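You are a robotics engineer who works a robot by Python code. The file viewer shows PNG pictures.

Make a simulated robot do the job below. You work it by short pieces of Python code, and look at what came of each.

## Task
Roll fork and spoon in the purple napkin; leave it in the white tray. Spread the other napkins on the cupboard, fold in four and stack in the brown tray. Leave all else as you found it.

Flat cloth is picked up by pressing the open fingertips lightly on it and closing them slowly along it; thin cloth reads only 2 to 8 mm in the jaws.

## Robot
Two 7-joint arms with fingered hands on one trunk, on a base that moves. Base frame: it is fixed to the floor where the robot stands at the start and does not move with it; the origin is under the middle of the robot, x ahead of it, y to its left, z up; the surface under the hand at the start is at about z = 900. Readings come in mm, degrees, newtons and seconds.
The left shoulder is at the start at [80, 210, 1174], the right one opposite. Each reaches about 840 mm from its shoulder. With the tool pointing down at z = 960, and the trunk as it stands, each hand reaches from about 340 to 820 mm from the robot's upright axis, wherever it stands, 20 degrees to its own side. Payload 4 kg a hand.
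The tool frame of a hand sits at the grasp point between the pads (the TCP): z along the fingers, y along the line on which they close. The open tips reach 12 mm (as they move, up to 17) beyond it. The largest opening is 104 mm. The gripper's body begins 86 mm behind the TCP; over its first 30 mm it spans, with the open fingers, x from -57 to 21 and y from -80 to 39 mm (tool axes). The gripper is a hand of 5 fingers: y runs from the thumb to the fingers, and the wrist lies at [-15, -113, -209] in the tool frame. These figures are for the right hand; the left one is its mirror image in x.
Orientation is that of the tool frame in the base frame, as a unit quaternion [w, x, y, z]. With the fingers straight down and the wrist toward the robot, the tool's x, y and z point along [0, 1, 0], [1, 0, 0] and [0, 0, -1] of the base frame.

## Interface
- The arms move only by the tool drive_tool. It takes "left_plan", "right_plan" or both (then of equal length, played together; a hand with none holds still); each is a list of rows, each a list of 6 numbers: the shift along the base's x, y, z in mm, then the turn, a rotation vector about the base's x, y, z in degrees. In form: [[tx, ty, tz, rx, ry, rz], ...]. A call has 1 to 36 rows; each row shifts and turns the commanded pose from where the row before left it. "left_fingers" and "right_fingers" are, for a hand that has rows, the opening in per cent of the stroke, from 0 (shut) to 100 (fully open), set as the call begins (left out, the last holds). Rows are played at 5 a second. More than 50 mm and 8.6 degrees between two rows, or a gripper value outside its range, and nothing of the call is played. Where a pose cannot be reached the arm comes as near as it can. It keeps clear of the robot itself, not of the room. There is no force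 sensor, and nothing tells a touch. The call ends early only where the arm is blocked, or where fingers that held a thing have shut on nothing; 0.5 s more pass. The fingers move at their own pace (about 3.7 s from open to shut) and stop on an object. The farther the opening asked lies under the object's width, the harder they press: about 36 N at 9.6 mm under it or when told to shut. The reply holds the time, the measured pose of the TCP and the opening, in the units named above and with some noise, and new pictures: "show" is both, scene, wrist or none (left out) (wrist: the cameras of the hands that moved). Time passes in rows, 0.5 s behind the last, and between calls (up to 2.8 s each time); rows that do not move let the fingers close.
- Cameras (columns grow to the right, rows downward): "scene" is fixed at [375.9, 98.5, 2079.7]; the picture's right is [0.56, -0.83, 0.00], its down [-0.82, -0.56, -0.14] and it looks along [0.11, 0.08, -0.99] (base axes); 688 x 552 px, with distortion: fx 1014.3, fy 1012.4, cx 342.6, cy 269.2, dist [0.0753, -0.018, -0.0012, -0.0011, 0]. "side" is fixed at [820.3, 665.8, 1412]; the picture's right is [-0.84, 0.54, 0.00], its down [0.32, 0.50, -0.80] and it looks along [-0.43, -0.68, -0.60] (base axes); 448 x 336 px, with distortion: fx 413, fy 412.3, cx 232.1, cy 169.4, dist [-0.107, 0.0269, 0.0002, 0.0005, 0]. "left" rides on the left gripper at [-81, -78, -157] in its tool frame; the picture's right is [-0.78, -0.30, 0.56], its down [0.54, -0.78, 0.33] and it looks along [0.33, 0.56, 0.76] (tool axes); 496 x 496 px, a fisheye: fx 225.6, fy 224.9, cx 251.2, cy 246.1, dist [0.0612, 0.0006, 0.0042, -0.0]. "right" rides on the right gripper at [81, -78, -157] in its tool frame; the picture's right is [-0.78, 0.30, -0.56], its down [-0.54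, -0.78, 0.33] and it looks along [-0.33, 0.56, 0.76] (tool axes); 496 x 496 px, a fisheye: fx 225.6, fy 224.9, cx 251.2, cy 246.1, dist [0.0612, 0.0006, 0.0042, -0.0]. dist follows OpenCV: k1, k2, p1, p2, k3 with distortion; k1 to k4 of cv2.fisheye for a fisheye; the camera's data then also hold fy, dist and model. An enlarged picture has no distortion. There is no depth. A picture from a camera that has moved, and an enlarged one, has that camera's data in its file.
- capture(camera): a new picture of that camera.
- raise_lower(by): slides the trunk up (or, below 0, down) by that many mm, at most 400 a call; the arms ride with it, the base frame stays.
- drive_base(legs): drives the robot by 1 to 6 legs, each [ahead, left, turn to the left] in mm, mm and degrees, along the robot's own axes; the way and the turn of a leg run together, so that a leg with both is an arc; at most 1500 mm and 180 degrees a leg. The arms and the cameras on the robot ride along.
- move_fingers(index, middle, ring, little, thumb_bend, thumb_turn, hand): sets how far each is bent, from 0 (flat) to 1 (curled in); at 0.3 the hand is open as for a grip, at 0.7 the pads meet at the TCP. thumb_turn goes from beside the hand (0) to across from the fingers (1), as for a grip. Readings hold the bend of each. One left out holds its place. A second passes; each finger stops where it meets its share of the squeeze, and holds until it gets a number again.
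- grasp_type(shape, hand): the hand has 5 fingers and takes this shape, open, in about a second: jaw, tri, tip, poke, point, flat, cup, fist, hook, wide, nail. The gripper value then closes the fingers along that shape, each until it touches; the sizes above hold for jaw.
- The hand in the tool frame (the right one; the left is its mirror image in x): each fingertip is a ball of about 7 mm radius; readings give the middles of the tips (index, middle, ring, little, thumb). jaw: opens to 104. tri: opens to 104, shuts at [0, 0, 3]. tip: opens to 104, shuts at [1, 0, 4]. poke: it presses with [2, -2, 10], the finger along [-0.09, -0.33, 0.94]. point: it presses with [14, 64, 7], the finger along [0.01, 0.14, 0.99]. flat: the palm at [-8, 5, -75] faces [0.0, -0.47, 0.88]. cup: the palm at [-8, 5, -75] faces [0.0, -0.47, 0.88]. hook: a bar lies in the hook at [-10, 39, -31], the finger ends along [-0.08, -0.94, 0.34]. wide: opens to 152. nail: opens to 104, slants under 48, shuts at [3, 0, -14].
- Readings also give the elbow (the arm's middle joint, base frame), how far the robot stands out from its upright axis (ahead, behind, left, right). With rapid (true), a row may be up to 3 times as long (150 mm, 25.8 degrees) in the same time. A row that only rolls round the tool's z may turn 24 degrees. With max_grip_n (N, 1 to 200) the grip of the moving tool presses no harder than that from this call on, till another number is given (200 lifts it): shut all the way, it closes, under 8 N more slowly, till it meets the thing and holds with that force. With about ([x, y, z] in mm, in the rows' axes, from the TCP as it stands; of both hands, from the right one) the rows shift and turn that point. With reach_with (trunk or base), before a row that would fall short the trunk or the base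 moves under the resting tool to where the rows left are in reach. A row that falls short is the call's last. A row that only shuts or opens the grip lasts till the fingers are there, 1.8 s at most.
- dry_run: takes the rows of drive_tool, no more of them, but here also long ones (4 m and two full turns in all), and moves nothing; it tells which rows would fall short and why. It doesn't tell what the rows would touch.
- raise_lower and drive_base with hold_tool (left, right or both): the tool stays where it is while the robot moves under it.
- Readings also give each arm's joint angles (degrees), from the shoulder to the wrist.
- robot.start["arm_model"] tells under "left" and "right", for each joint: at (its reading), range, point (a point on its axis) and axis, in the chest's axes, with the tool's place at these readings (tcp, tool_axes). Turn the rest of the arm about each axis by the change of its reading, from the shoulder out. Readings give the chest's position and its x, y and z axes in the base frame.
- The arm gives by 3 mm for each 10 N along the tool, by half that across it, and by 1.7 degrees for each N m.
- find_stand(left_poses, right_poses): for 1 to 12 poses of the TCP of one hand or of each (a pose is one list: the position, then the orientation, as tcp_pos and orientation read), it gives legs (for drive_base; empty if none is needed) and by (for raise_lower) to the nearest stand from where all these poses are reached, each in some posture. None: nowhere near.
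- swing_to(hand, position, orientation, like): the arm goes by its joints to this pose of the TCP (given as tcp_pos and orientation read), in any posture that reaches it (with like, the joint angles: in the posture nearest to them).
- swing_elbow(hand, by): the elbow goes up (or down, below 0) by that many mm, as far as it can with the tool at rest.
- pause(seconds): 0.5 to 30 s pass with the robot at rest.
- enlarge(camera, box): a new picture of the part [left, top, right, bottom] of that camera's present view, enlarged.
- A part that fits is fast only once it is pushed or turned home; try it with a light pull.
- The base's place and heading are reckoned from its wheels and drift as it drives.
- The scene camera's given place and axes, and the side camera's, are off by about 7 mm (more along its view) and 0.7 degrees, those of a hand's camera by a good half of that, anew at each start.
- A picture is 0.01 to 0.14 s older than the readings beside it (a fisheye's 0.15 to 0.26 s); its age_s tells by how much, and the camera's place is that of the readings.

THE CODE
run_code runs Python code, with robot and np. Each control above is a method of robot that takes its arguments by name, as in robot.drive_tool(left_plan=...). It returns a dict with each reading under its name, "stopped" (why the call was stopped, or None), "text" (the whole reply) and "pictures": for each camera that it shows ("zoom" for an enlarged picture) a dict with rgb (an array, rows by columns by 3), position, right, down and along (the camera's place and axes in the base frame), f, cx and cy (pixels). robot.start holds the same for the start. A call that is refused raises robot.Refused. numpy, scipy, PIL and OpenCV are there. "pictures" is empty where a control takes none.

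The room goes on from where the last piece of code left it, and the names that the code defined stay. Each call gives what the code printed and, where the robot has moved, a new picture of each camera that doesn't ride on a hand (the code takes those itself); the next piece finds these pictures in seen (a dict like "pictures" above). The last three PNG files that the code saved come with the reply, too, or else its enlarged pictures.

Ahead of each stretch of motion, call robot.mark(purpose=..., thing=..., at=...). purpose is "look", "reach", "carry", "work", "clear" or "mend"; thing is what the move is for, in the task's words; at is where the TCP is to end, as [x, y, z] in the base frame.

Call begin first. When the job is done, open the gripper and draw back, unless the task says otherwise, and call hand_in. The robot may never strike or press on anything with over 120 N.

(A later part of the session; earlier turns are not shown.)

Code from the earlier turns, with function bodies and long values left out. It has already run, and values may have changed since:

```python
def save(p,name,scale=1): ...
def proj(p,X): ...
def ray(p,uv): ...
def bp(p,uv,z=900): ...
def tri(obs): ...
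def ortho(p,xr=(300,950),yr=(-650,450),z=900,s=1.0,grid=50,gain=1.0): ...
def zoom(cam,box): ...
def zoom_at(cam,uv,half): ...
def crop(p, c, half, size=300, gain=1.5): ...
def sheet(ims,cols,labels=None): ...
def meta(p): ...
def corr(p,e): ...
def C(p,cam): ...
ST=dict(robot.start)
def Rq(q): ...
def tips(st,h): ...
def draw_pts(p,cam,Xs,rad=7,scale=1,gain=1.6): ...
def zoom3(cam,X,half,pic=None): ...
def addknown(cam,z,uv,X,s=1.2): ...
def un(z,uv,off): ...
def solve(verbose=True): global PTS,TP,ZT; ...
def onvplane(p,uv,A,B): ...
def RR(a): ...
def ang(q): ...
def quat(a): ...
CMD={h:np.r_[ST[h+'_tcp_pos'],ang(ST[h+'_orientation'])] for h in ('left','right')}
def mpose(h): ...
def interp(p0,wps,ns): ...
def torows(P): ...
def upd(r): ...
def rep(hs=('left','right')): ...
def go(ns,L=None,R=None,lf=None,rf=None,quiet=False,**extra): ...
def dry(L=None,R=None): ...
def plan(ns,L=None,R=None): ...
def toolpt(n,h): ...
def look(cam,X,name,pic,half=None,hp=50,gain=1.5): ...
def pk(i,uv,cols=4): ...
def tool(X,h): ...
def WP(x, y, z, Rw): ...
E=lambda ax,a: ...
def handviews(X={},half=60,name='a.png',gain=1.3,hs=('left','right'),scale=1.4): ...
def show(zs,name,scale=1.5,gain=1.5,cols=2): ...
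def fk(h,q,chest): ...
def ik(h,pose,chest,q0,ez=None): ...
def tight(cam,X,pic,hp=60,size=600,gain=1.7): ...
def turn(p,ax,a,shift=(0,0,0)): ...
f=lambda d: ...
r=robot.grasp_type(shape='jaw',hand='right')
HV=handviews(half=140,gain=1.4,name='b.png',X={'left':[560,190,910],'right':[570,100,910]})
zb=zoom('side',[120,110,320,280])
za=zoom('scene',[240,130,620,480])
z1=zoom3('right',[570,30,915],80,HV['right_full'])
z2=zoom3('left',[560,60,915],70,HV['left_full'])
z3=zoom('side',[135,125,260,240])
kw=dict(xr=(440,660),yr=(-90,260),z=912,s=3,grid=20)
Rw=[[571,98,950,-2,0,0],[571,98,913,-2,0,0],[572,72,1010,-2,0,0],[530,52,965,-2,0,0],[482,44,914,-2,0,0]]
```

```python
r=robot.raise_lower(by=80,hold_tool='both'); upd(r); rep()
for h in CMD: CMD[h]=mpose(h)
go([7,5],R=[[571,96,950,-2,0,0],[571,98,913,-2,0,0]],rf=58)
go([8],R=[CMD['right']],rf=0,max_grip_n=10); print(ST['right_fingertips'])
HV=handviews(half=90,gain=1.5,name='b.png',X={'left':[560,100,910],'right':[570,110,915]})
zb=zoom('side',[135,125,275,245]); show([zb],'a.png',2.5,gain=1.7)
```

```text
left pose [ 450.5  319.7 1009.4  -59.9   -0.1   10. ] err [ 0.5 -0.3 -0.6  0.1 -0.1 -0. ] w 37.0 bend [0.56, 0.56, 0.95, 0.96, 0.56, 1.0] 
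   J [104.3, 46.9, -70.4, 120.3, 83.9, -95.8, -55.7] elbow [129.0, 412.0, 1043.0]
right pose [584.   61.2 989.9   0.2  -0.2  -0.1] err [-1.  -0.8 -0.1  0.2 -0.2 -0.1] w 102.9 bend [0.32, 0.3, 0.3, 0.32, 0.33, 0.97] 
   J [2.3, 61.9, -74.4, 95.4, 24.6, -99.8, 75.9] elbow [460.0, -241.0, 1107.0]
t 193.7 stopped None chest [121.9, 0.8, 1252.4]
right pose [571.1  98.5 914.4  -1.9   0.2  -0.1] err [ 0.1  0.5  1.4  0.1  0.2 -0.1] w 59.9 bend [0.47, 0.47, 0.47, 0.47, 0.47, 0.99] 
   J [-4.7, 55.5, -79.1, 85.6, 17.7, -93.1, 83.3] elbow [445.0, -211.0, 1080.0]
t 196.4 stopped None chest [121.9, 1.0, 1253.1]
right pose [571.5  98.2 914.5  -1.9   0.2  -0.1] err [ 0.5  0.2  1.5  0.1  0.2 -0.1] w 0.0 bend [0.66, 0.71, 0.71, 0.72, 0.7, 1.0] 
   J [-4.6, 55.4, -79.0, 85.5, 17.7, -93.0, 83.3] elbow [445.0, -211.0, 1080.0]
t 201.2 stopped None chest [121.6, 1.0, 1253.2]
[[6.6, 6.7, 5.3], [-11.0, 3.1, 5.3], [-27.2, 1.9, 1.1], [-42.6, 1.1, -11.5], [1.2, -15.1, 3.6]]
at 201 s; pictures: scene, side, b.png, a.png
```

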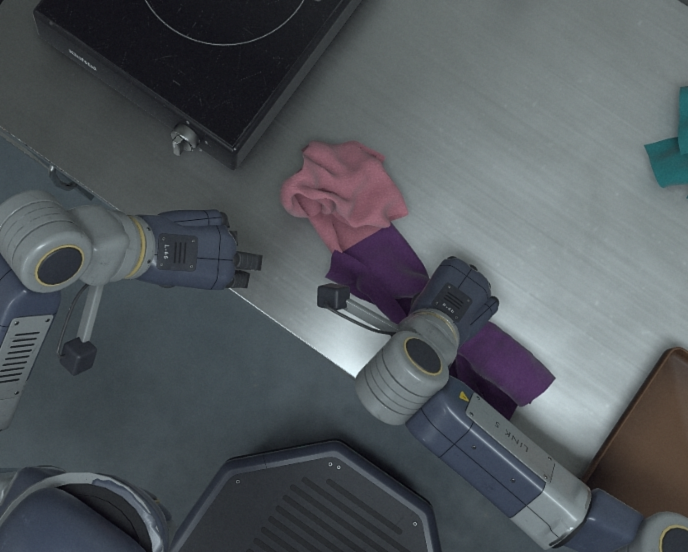

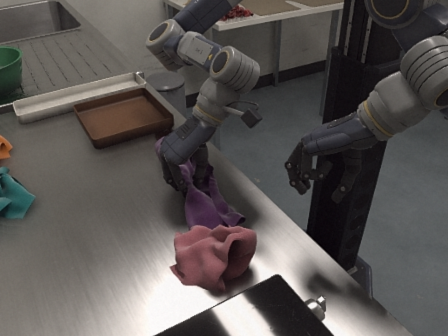

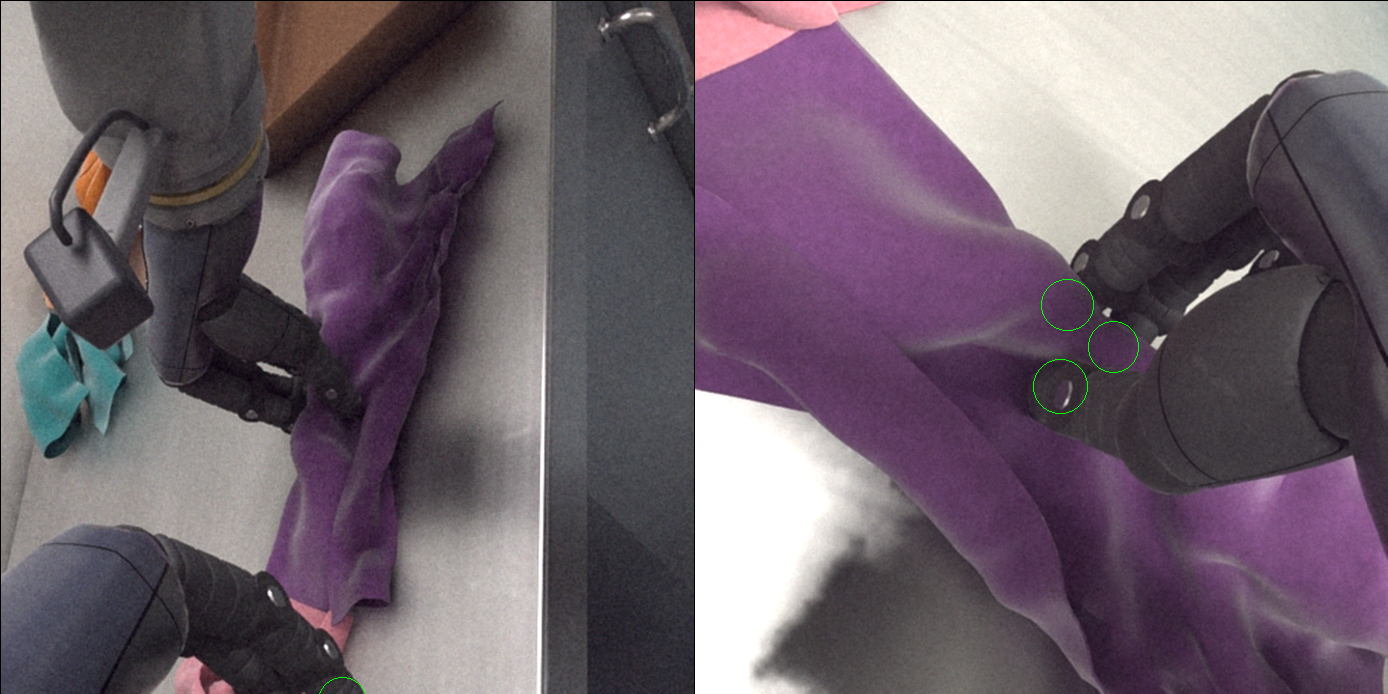

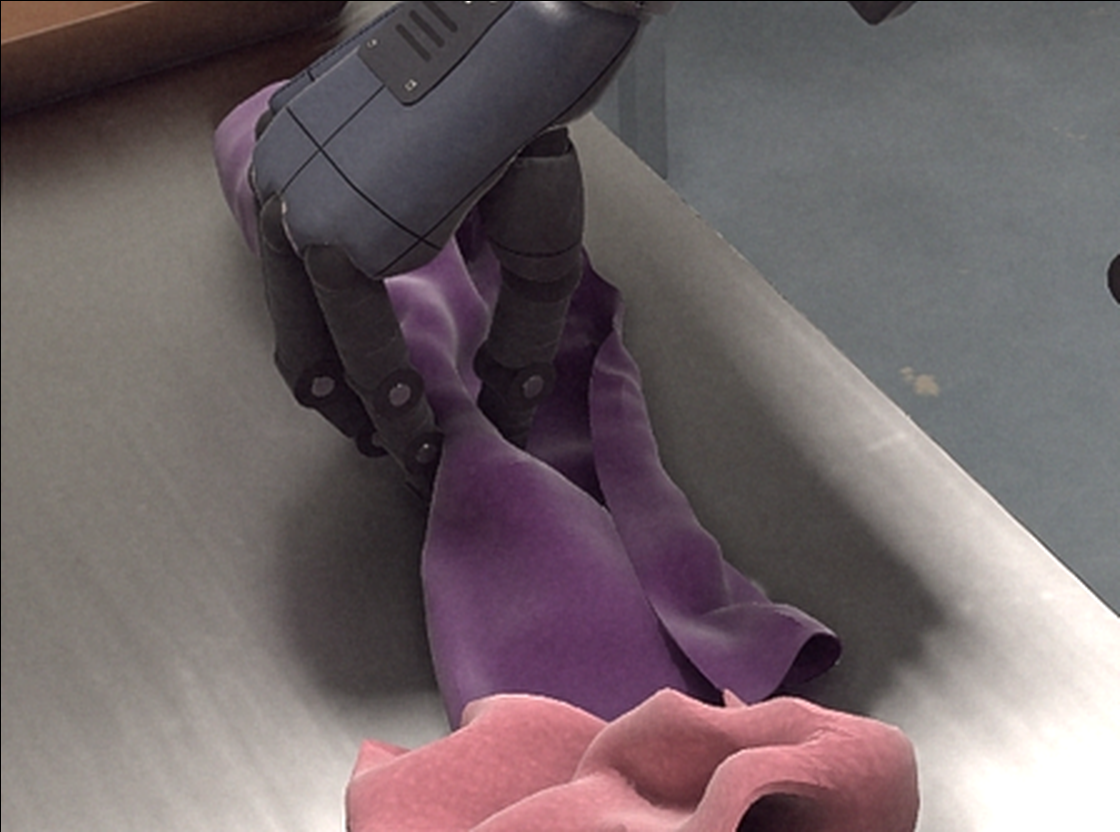

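```python
robot.mark(purpose='work',thing='rolled purple napkin, tail turned under',at=[482,44,914])
go([5,6],R=[[571,92,945,-2,0,0],[572,72,1005,-2,0,0]]); print(ST['right_fingertips'])
HV=handviews(half=120,gain=1.5,name='b.png',X={'left':[560,100,960],'right':[570,130,960]})
zb=zoom('side',[120,80,300,280]); show([zb],'a.png',2.5,gain=1.7)
```

```text
right pose [ 572.8   72.1 1005.4   -1.9    0.2   -0.1] err [ 0.8  0.1  0.4  0.1  0.2 -0.1] w 0.0 bend [0.69, 0.71, 0.71, 0.72, 0.69, 1.0] 
   J [-1.6, 63.3, -72.0, 95.0, 25.2, -104.4, 78.5] elbow [465.0, -223.0, 1113.0]
t 204.0 stopped None chest [122.1, 1.0, 1253.7]
[[6.0, 5.2, 4.1], [-11.8, 2.3, 3.8], [-27.2, 1.9, 1.1], [-42.6, 1.1, -11.5], [1.4, -14.6, 3.6]]
at 204 s; pictures: scene, side, b.png, a.png
```

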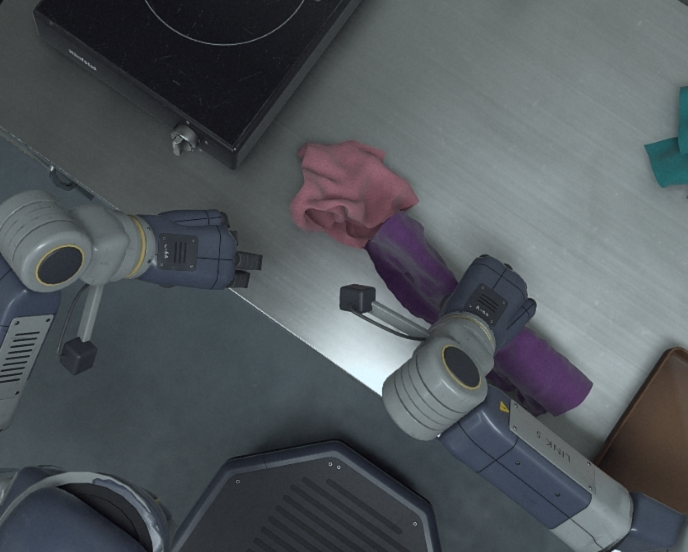

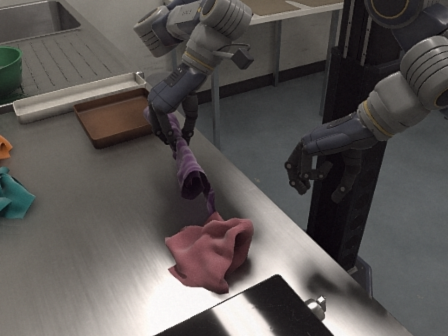

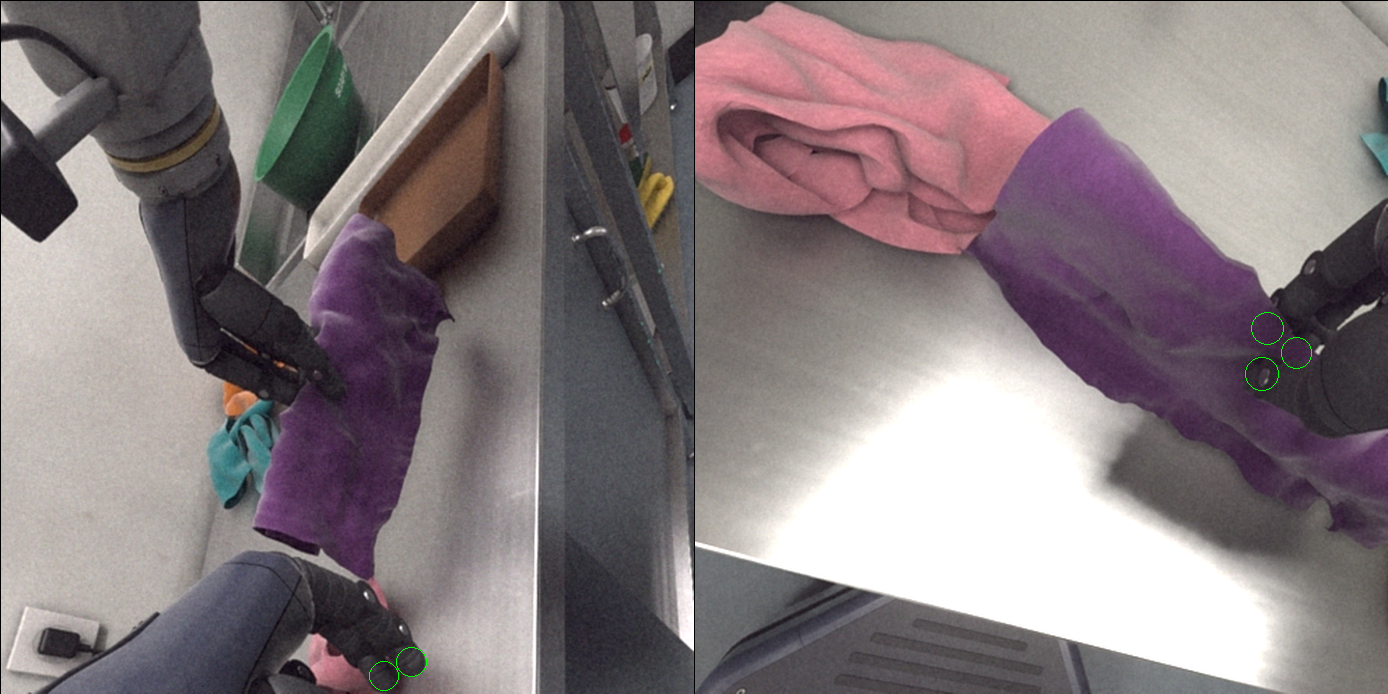

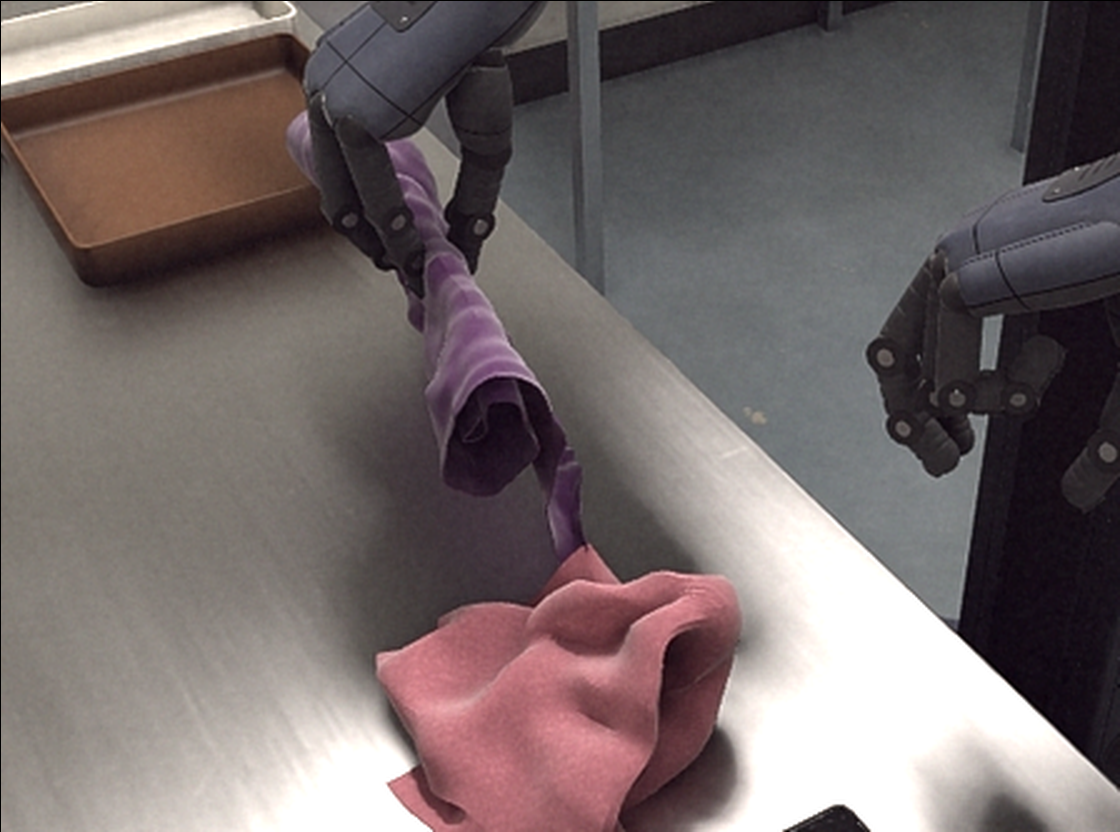

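```python
Rw=[[568,56,974,-2,3,0],[530,47,935,-2,9,0],[484,44,916,-2,12,0]]
dry(R=Rw)
go([4,5,6],R=Rw)
HV=handviews(half=120,gain=1.5,name='b.png',X={'left':[490,100,910],'right':[500,120,910]})
zb=zoom('side',[140,100,320,280]); show([zb],'a.png',2.5,gain=1.7)
```

```text
every row is in reach
right fingertips at the last pose, as now bent (base frame): [[489.0, 50.0, 911.0], [485.0, 34.0, 913.0], [485.0, 17.0, 916.0], [486.0, 2.0, 928.0], [470.0, 46.0, 916.0]]
right pose [484.9  44.8 917.1  -2.3  12.2  -0.2] err [ 0.9  0.8  1.1 -0.3  0.2 -0.2] w 0.0 bend [0.69, 0.71, 0.71, 0.72, 0.69, 1.0] 
   J [5.9, 48.7, -80.4, 103.0, 24.5, -104.2, 83.0] elbow [419.0, -254.0, 1053.0]
t 207.5 stopped None chest [121.7, 0.8, 1253.3]
at 208 s; pictures: scene, side, b.png, a.png
```

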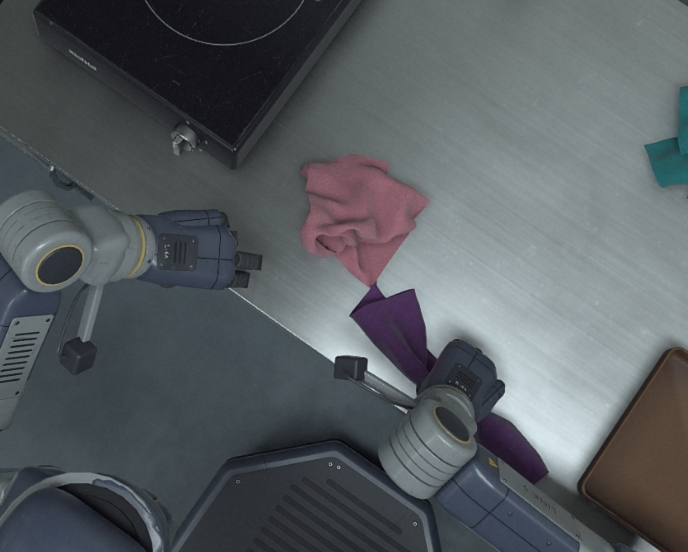

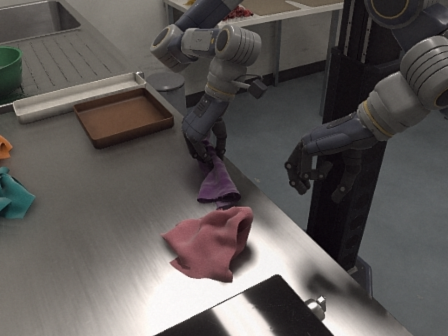

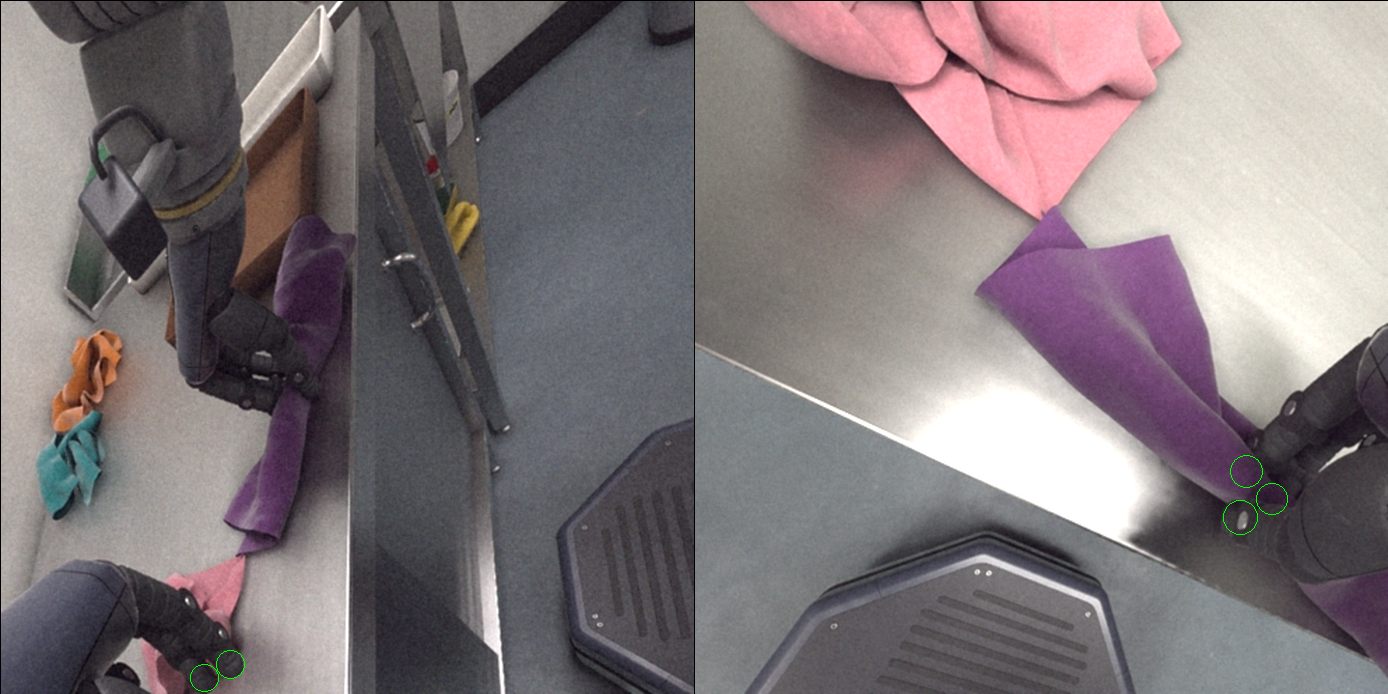

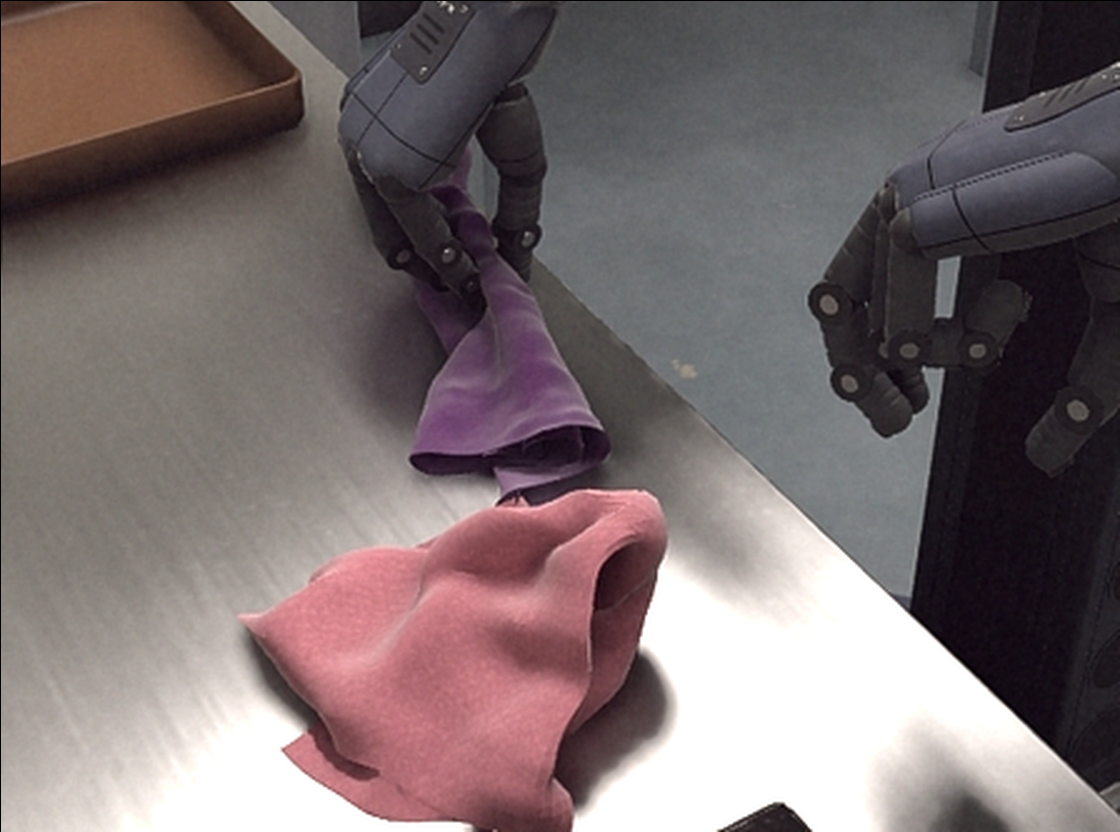

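```python
print(CMD)
rep()
```

```text
{'left': array([ 450.5,  319.7, 1009.4,  -59.9,   -0.1,   10. ]), 'right': array([484.,  44., 916.,  -2.,  12.,   0.])}
left pose [ 450.5  319.5 1010.   -59.9    0.    10. ] err [ 0.  -0.2  0.6  0.   0.1  0. ] w 37.0 bend [0.56, 0.56, 0.95, 0.96, 0.56, 1.0] 
   J [104.3, 46.9, -70.4, 120.3, 83.8, -95.8, -55.7] elbow [129.0, 412.0, 1043.0]
right pose [484.9  44.8 917.1  -2.3  12.2  -0.2] err [ 0.9  0.8  1.1 -0.3  0.2 -0.2] w 0.0 bend [0.69, 0.71, 0.71, 0.72, 0.69, 1.0] 
   J [5.9, 48.7, -80.4, 103.0, 24.5, -104.2, 83.0] elbow [419.0, -254.0, 1053.0]
t 207.5 stopped None chest [121.7, 0.8, 1253.3]
at 208 s; pictures: none, as the robot has not moved
```

```python
ps=robot.capture(camera='scene')['pictures']['scene']; pd=robot.capture(camera='side')['pictures']['side']
ortho(C(ps,'scene'),(380,1050),(-500,450),905,1.3,50,1.3).save('a.png')
save(pd,'b.png',2.2)
hv=handviews(name='c.png',half=110)
```

```text
at 208 s; pictures: a.png, b.png, c.png
```

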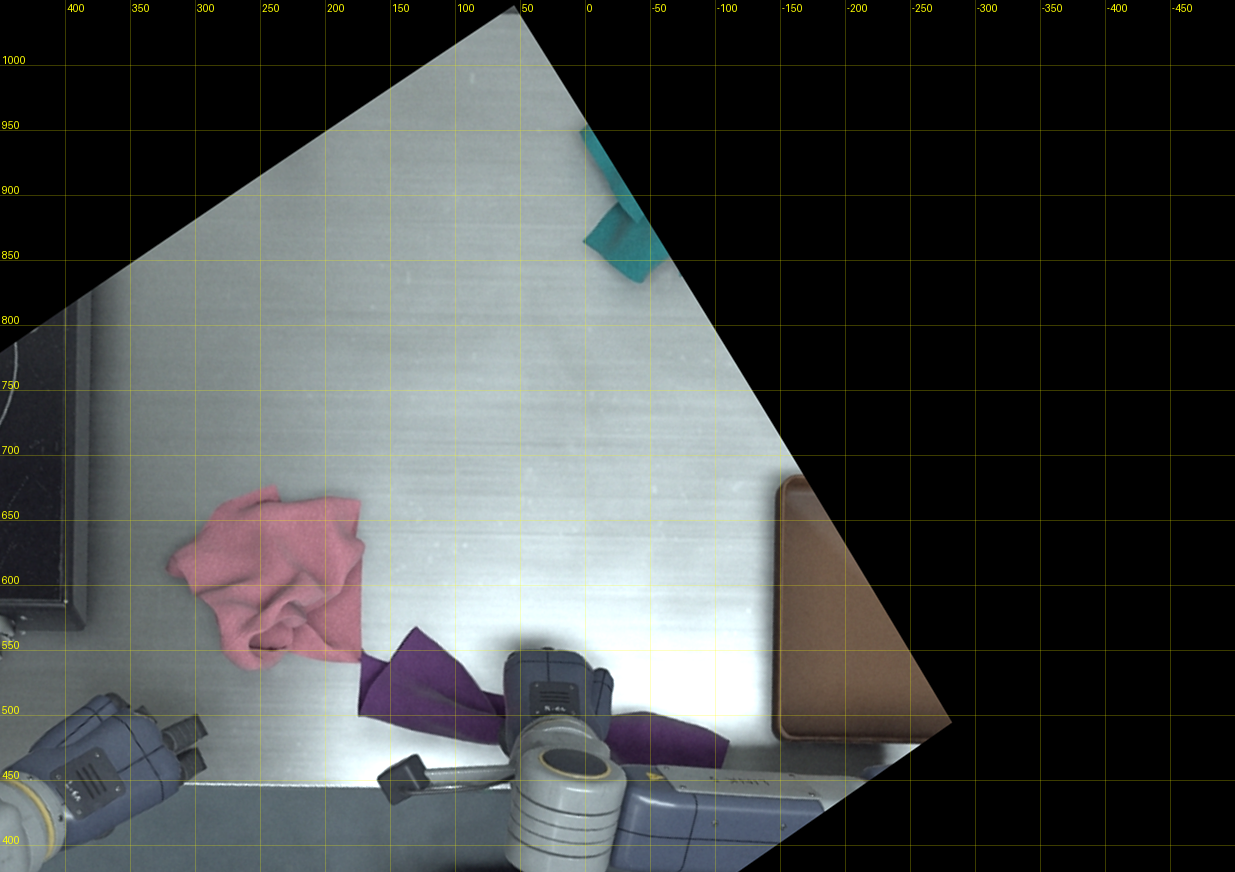

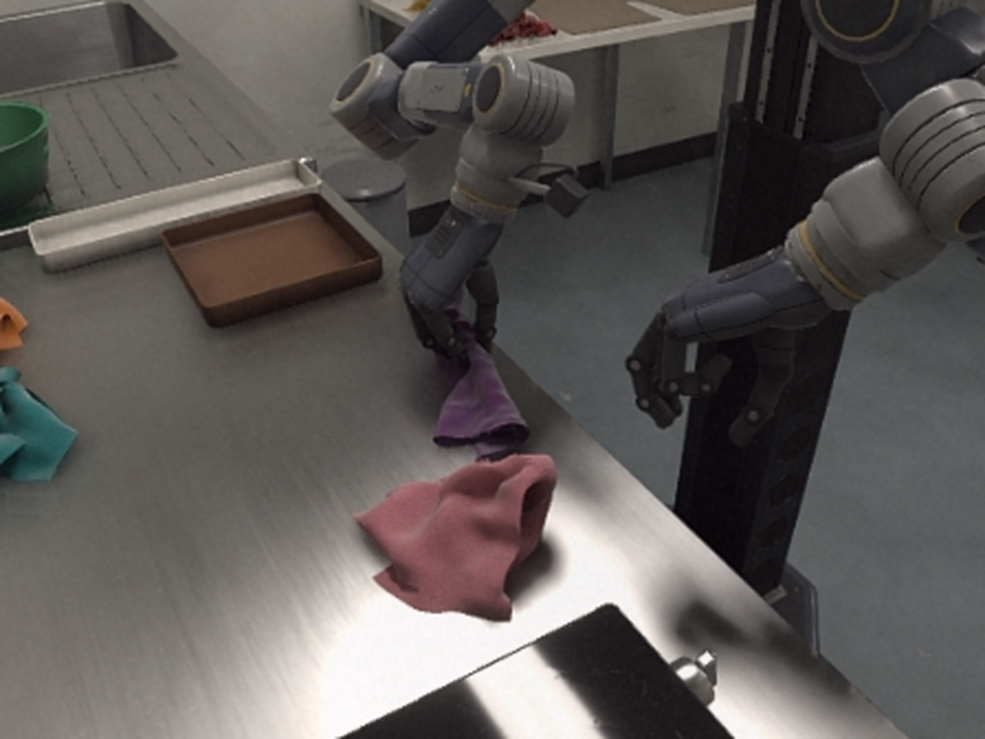

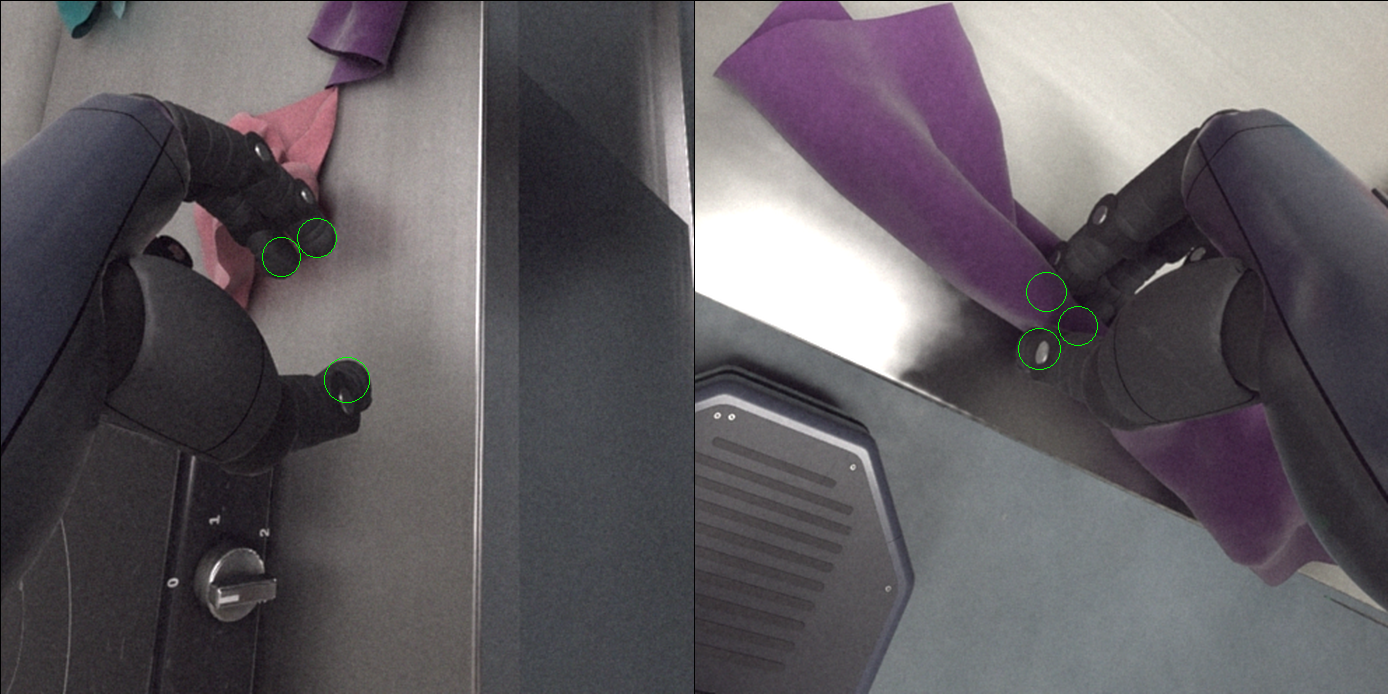

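```python
Xp=np.array([600,240,915.])
z1=zoom3('scene',Xp,85,ps); z2=zoom3('side',Xp,62,pd); z3=zoom3('left',[590,230,915],60,hv['left_full'])
ortho(C(z1,'scene'),(510,700),(140,340),908,5,20,1.5).save('a.png')
show([z2],'b.png',2.0,1.7); show([z3],'c.png',1.6,1.6)
```

```text
at 208 s; pictures: a.png, b.png, c.png
```

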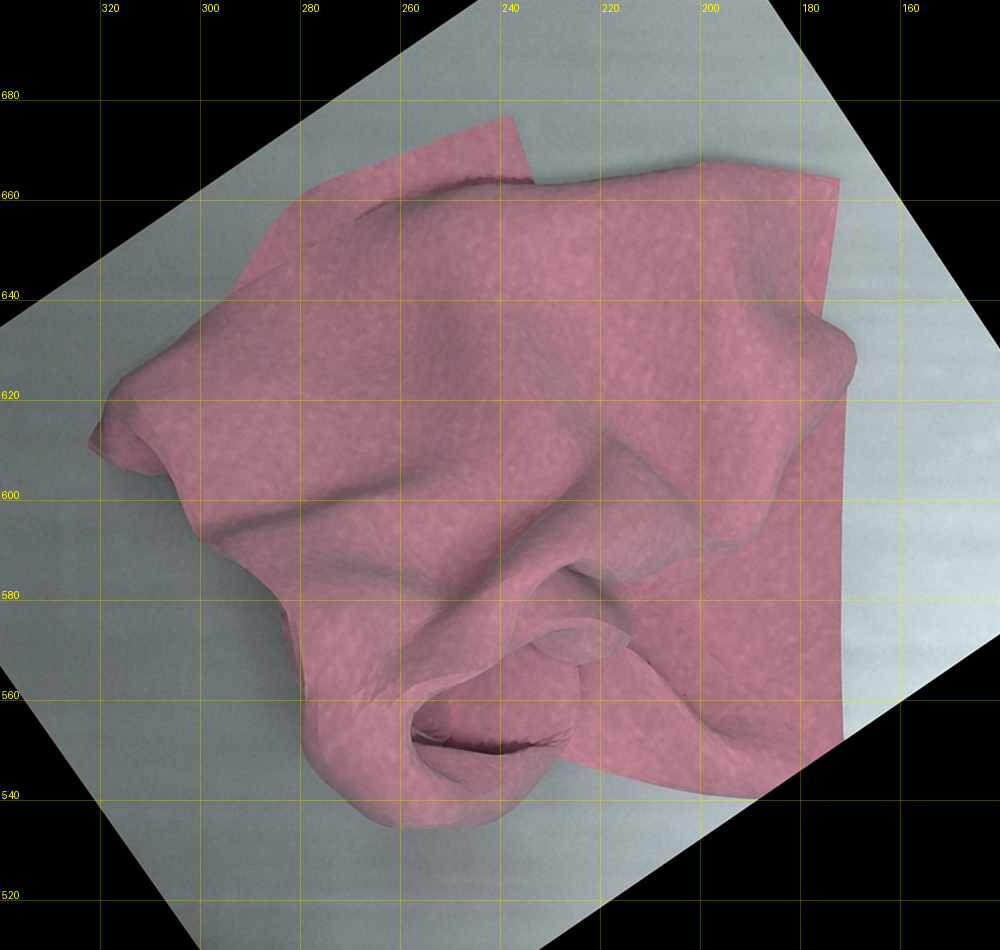

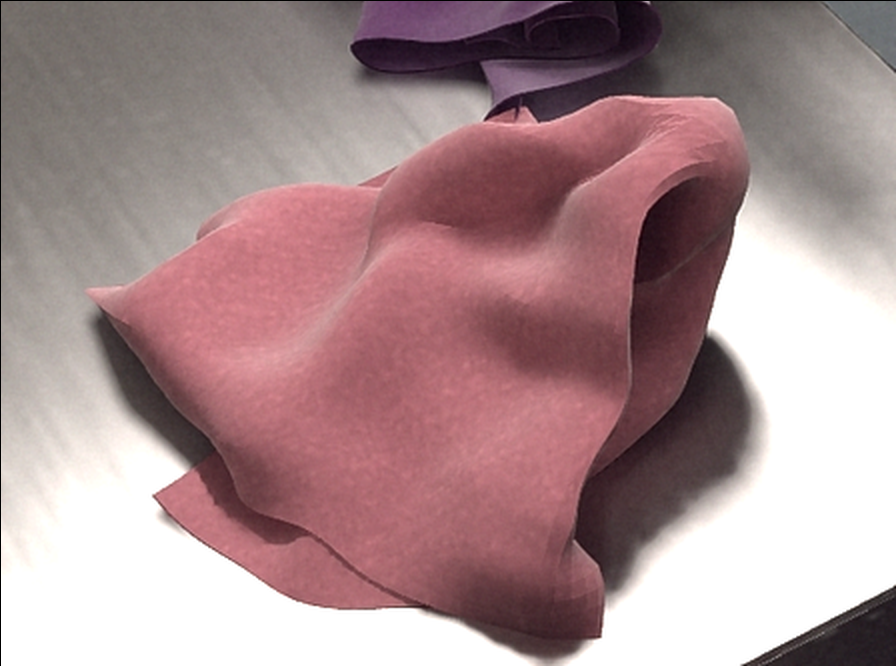

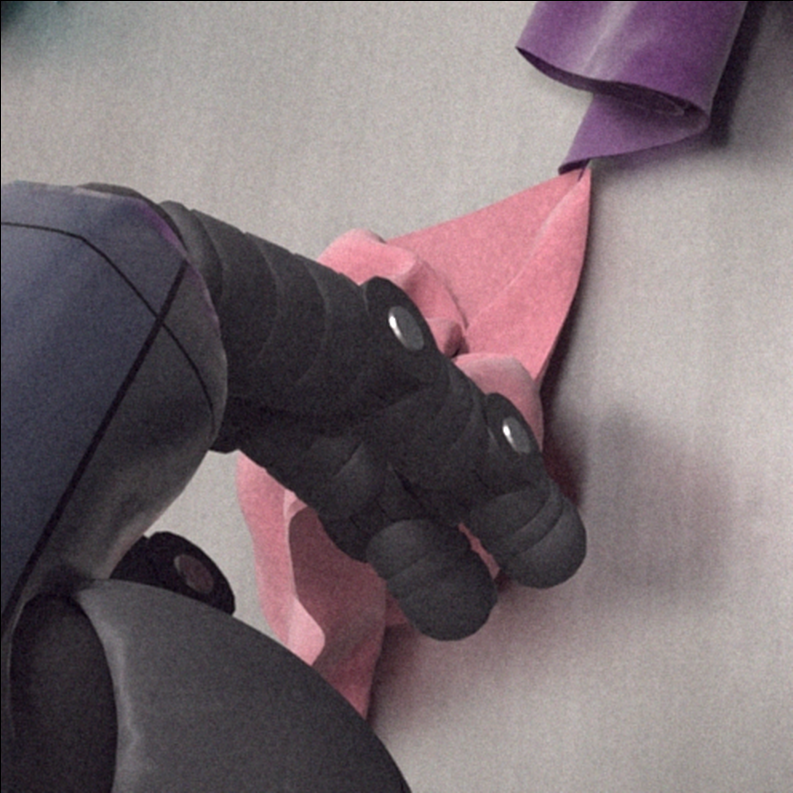

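```python
XL=np.array([542,172,905.])
z1=zoom3('scene',XL,45,ps); z3=zoom3('left',XL,28,hv['left_full']); z4=zoom3('right',XL,32,hv['right_full']); z2=zoom3('side',XL,26,pd)
show([z1,z3,z4,z2],'a.png',1.3,1.5)
```

```text
at 208 s; pictures: a.png
```

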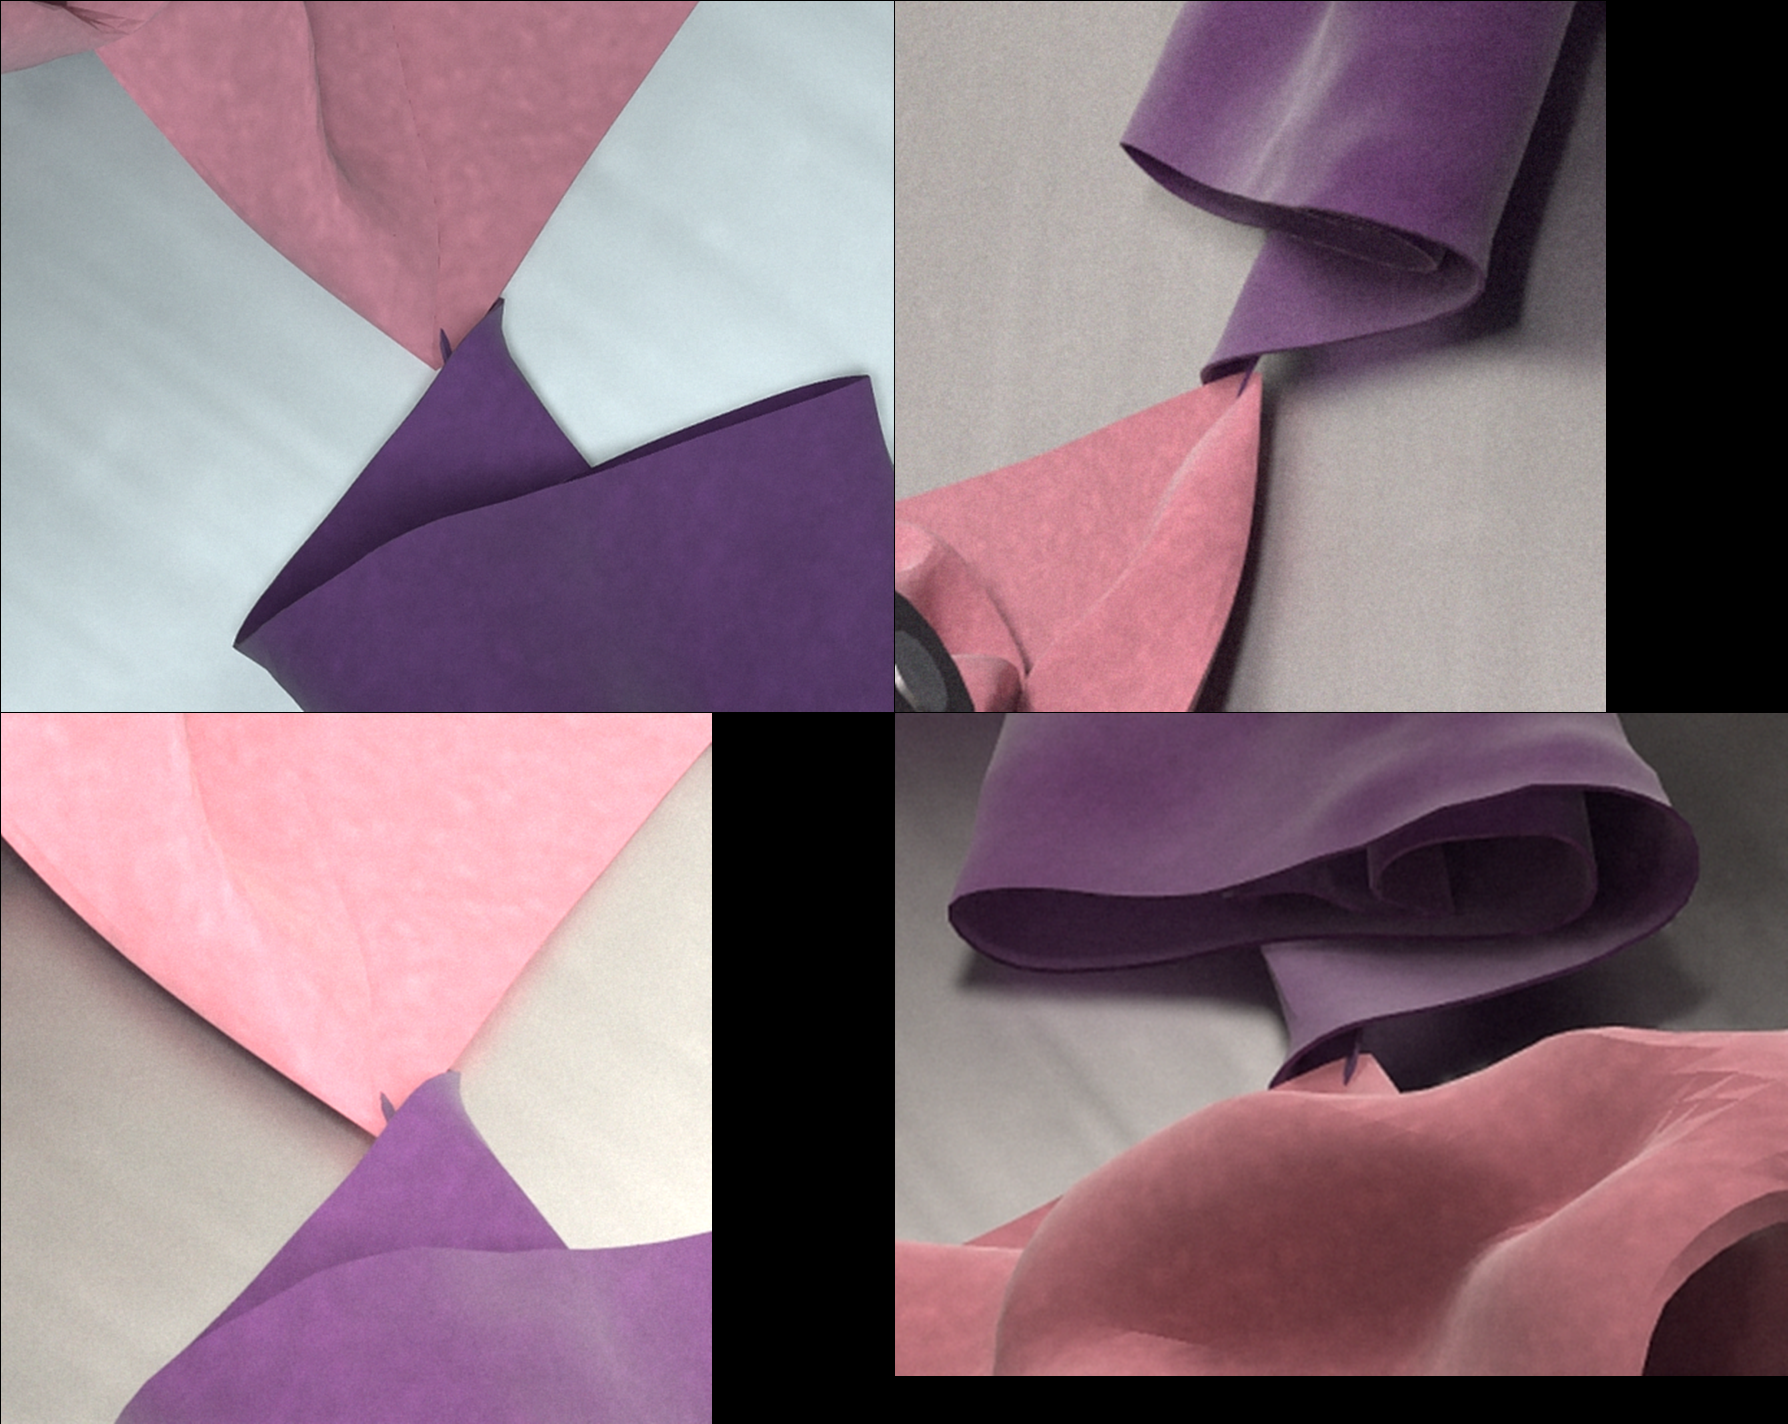

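```python
zs=[zoom3('side',X,26,pd) for X in ([620,305,910],[665,250,905],[655,190,915],[560,265,930])]
show(zs,'a.png',1.35,1.8)
zs=[zoom3('scene',X,45,ps) for X in ([615,295,910],[660,250,905],[640,190,915],[560,245,930])]
show(zs,'b.png',1.35,1.7)
```

```text
at 208 s; pictures: a.png, b.png
```

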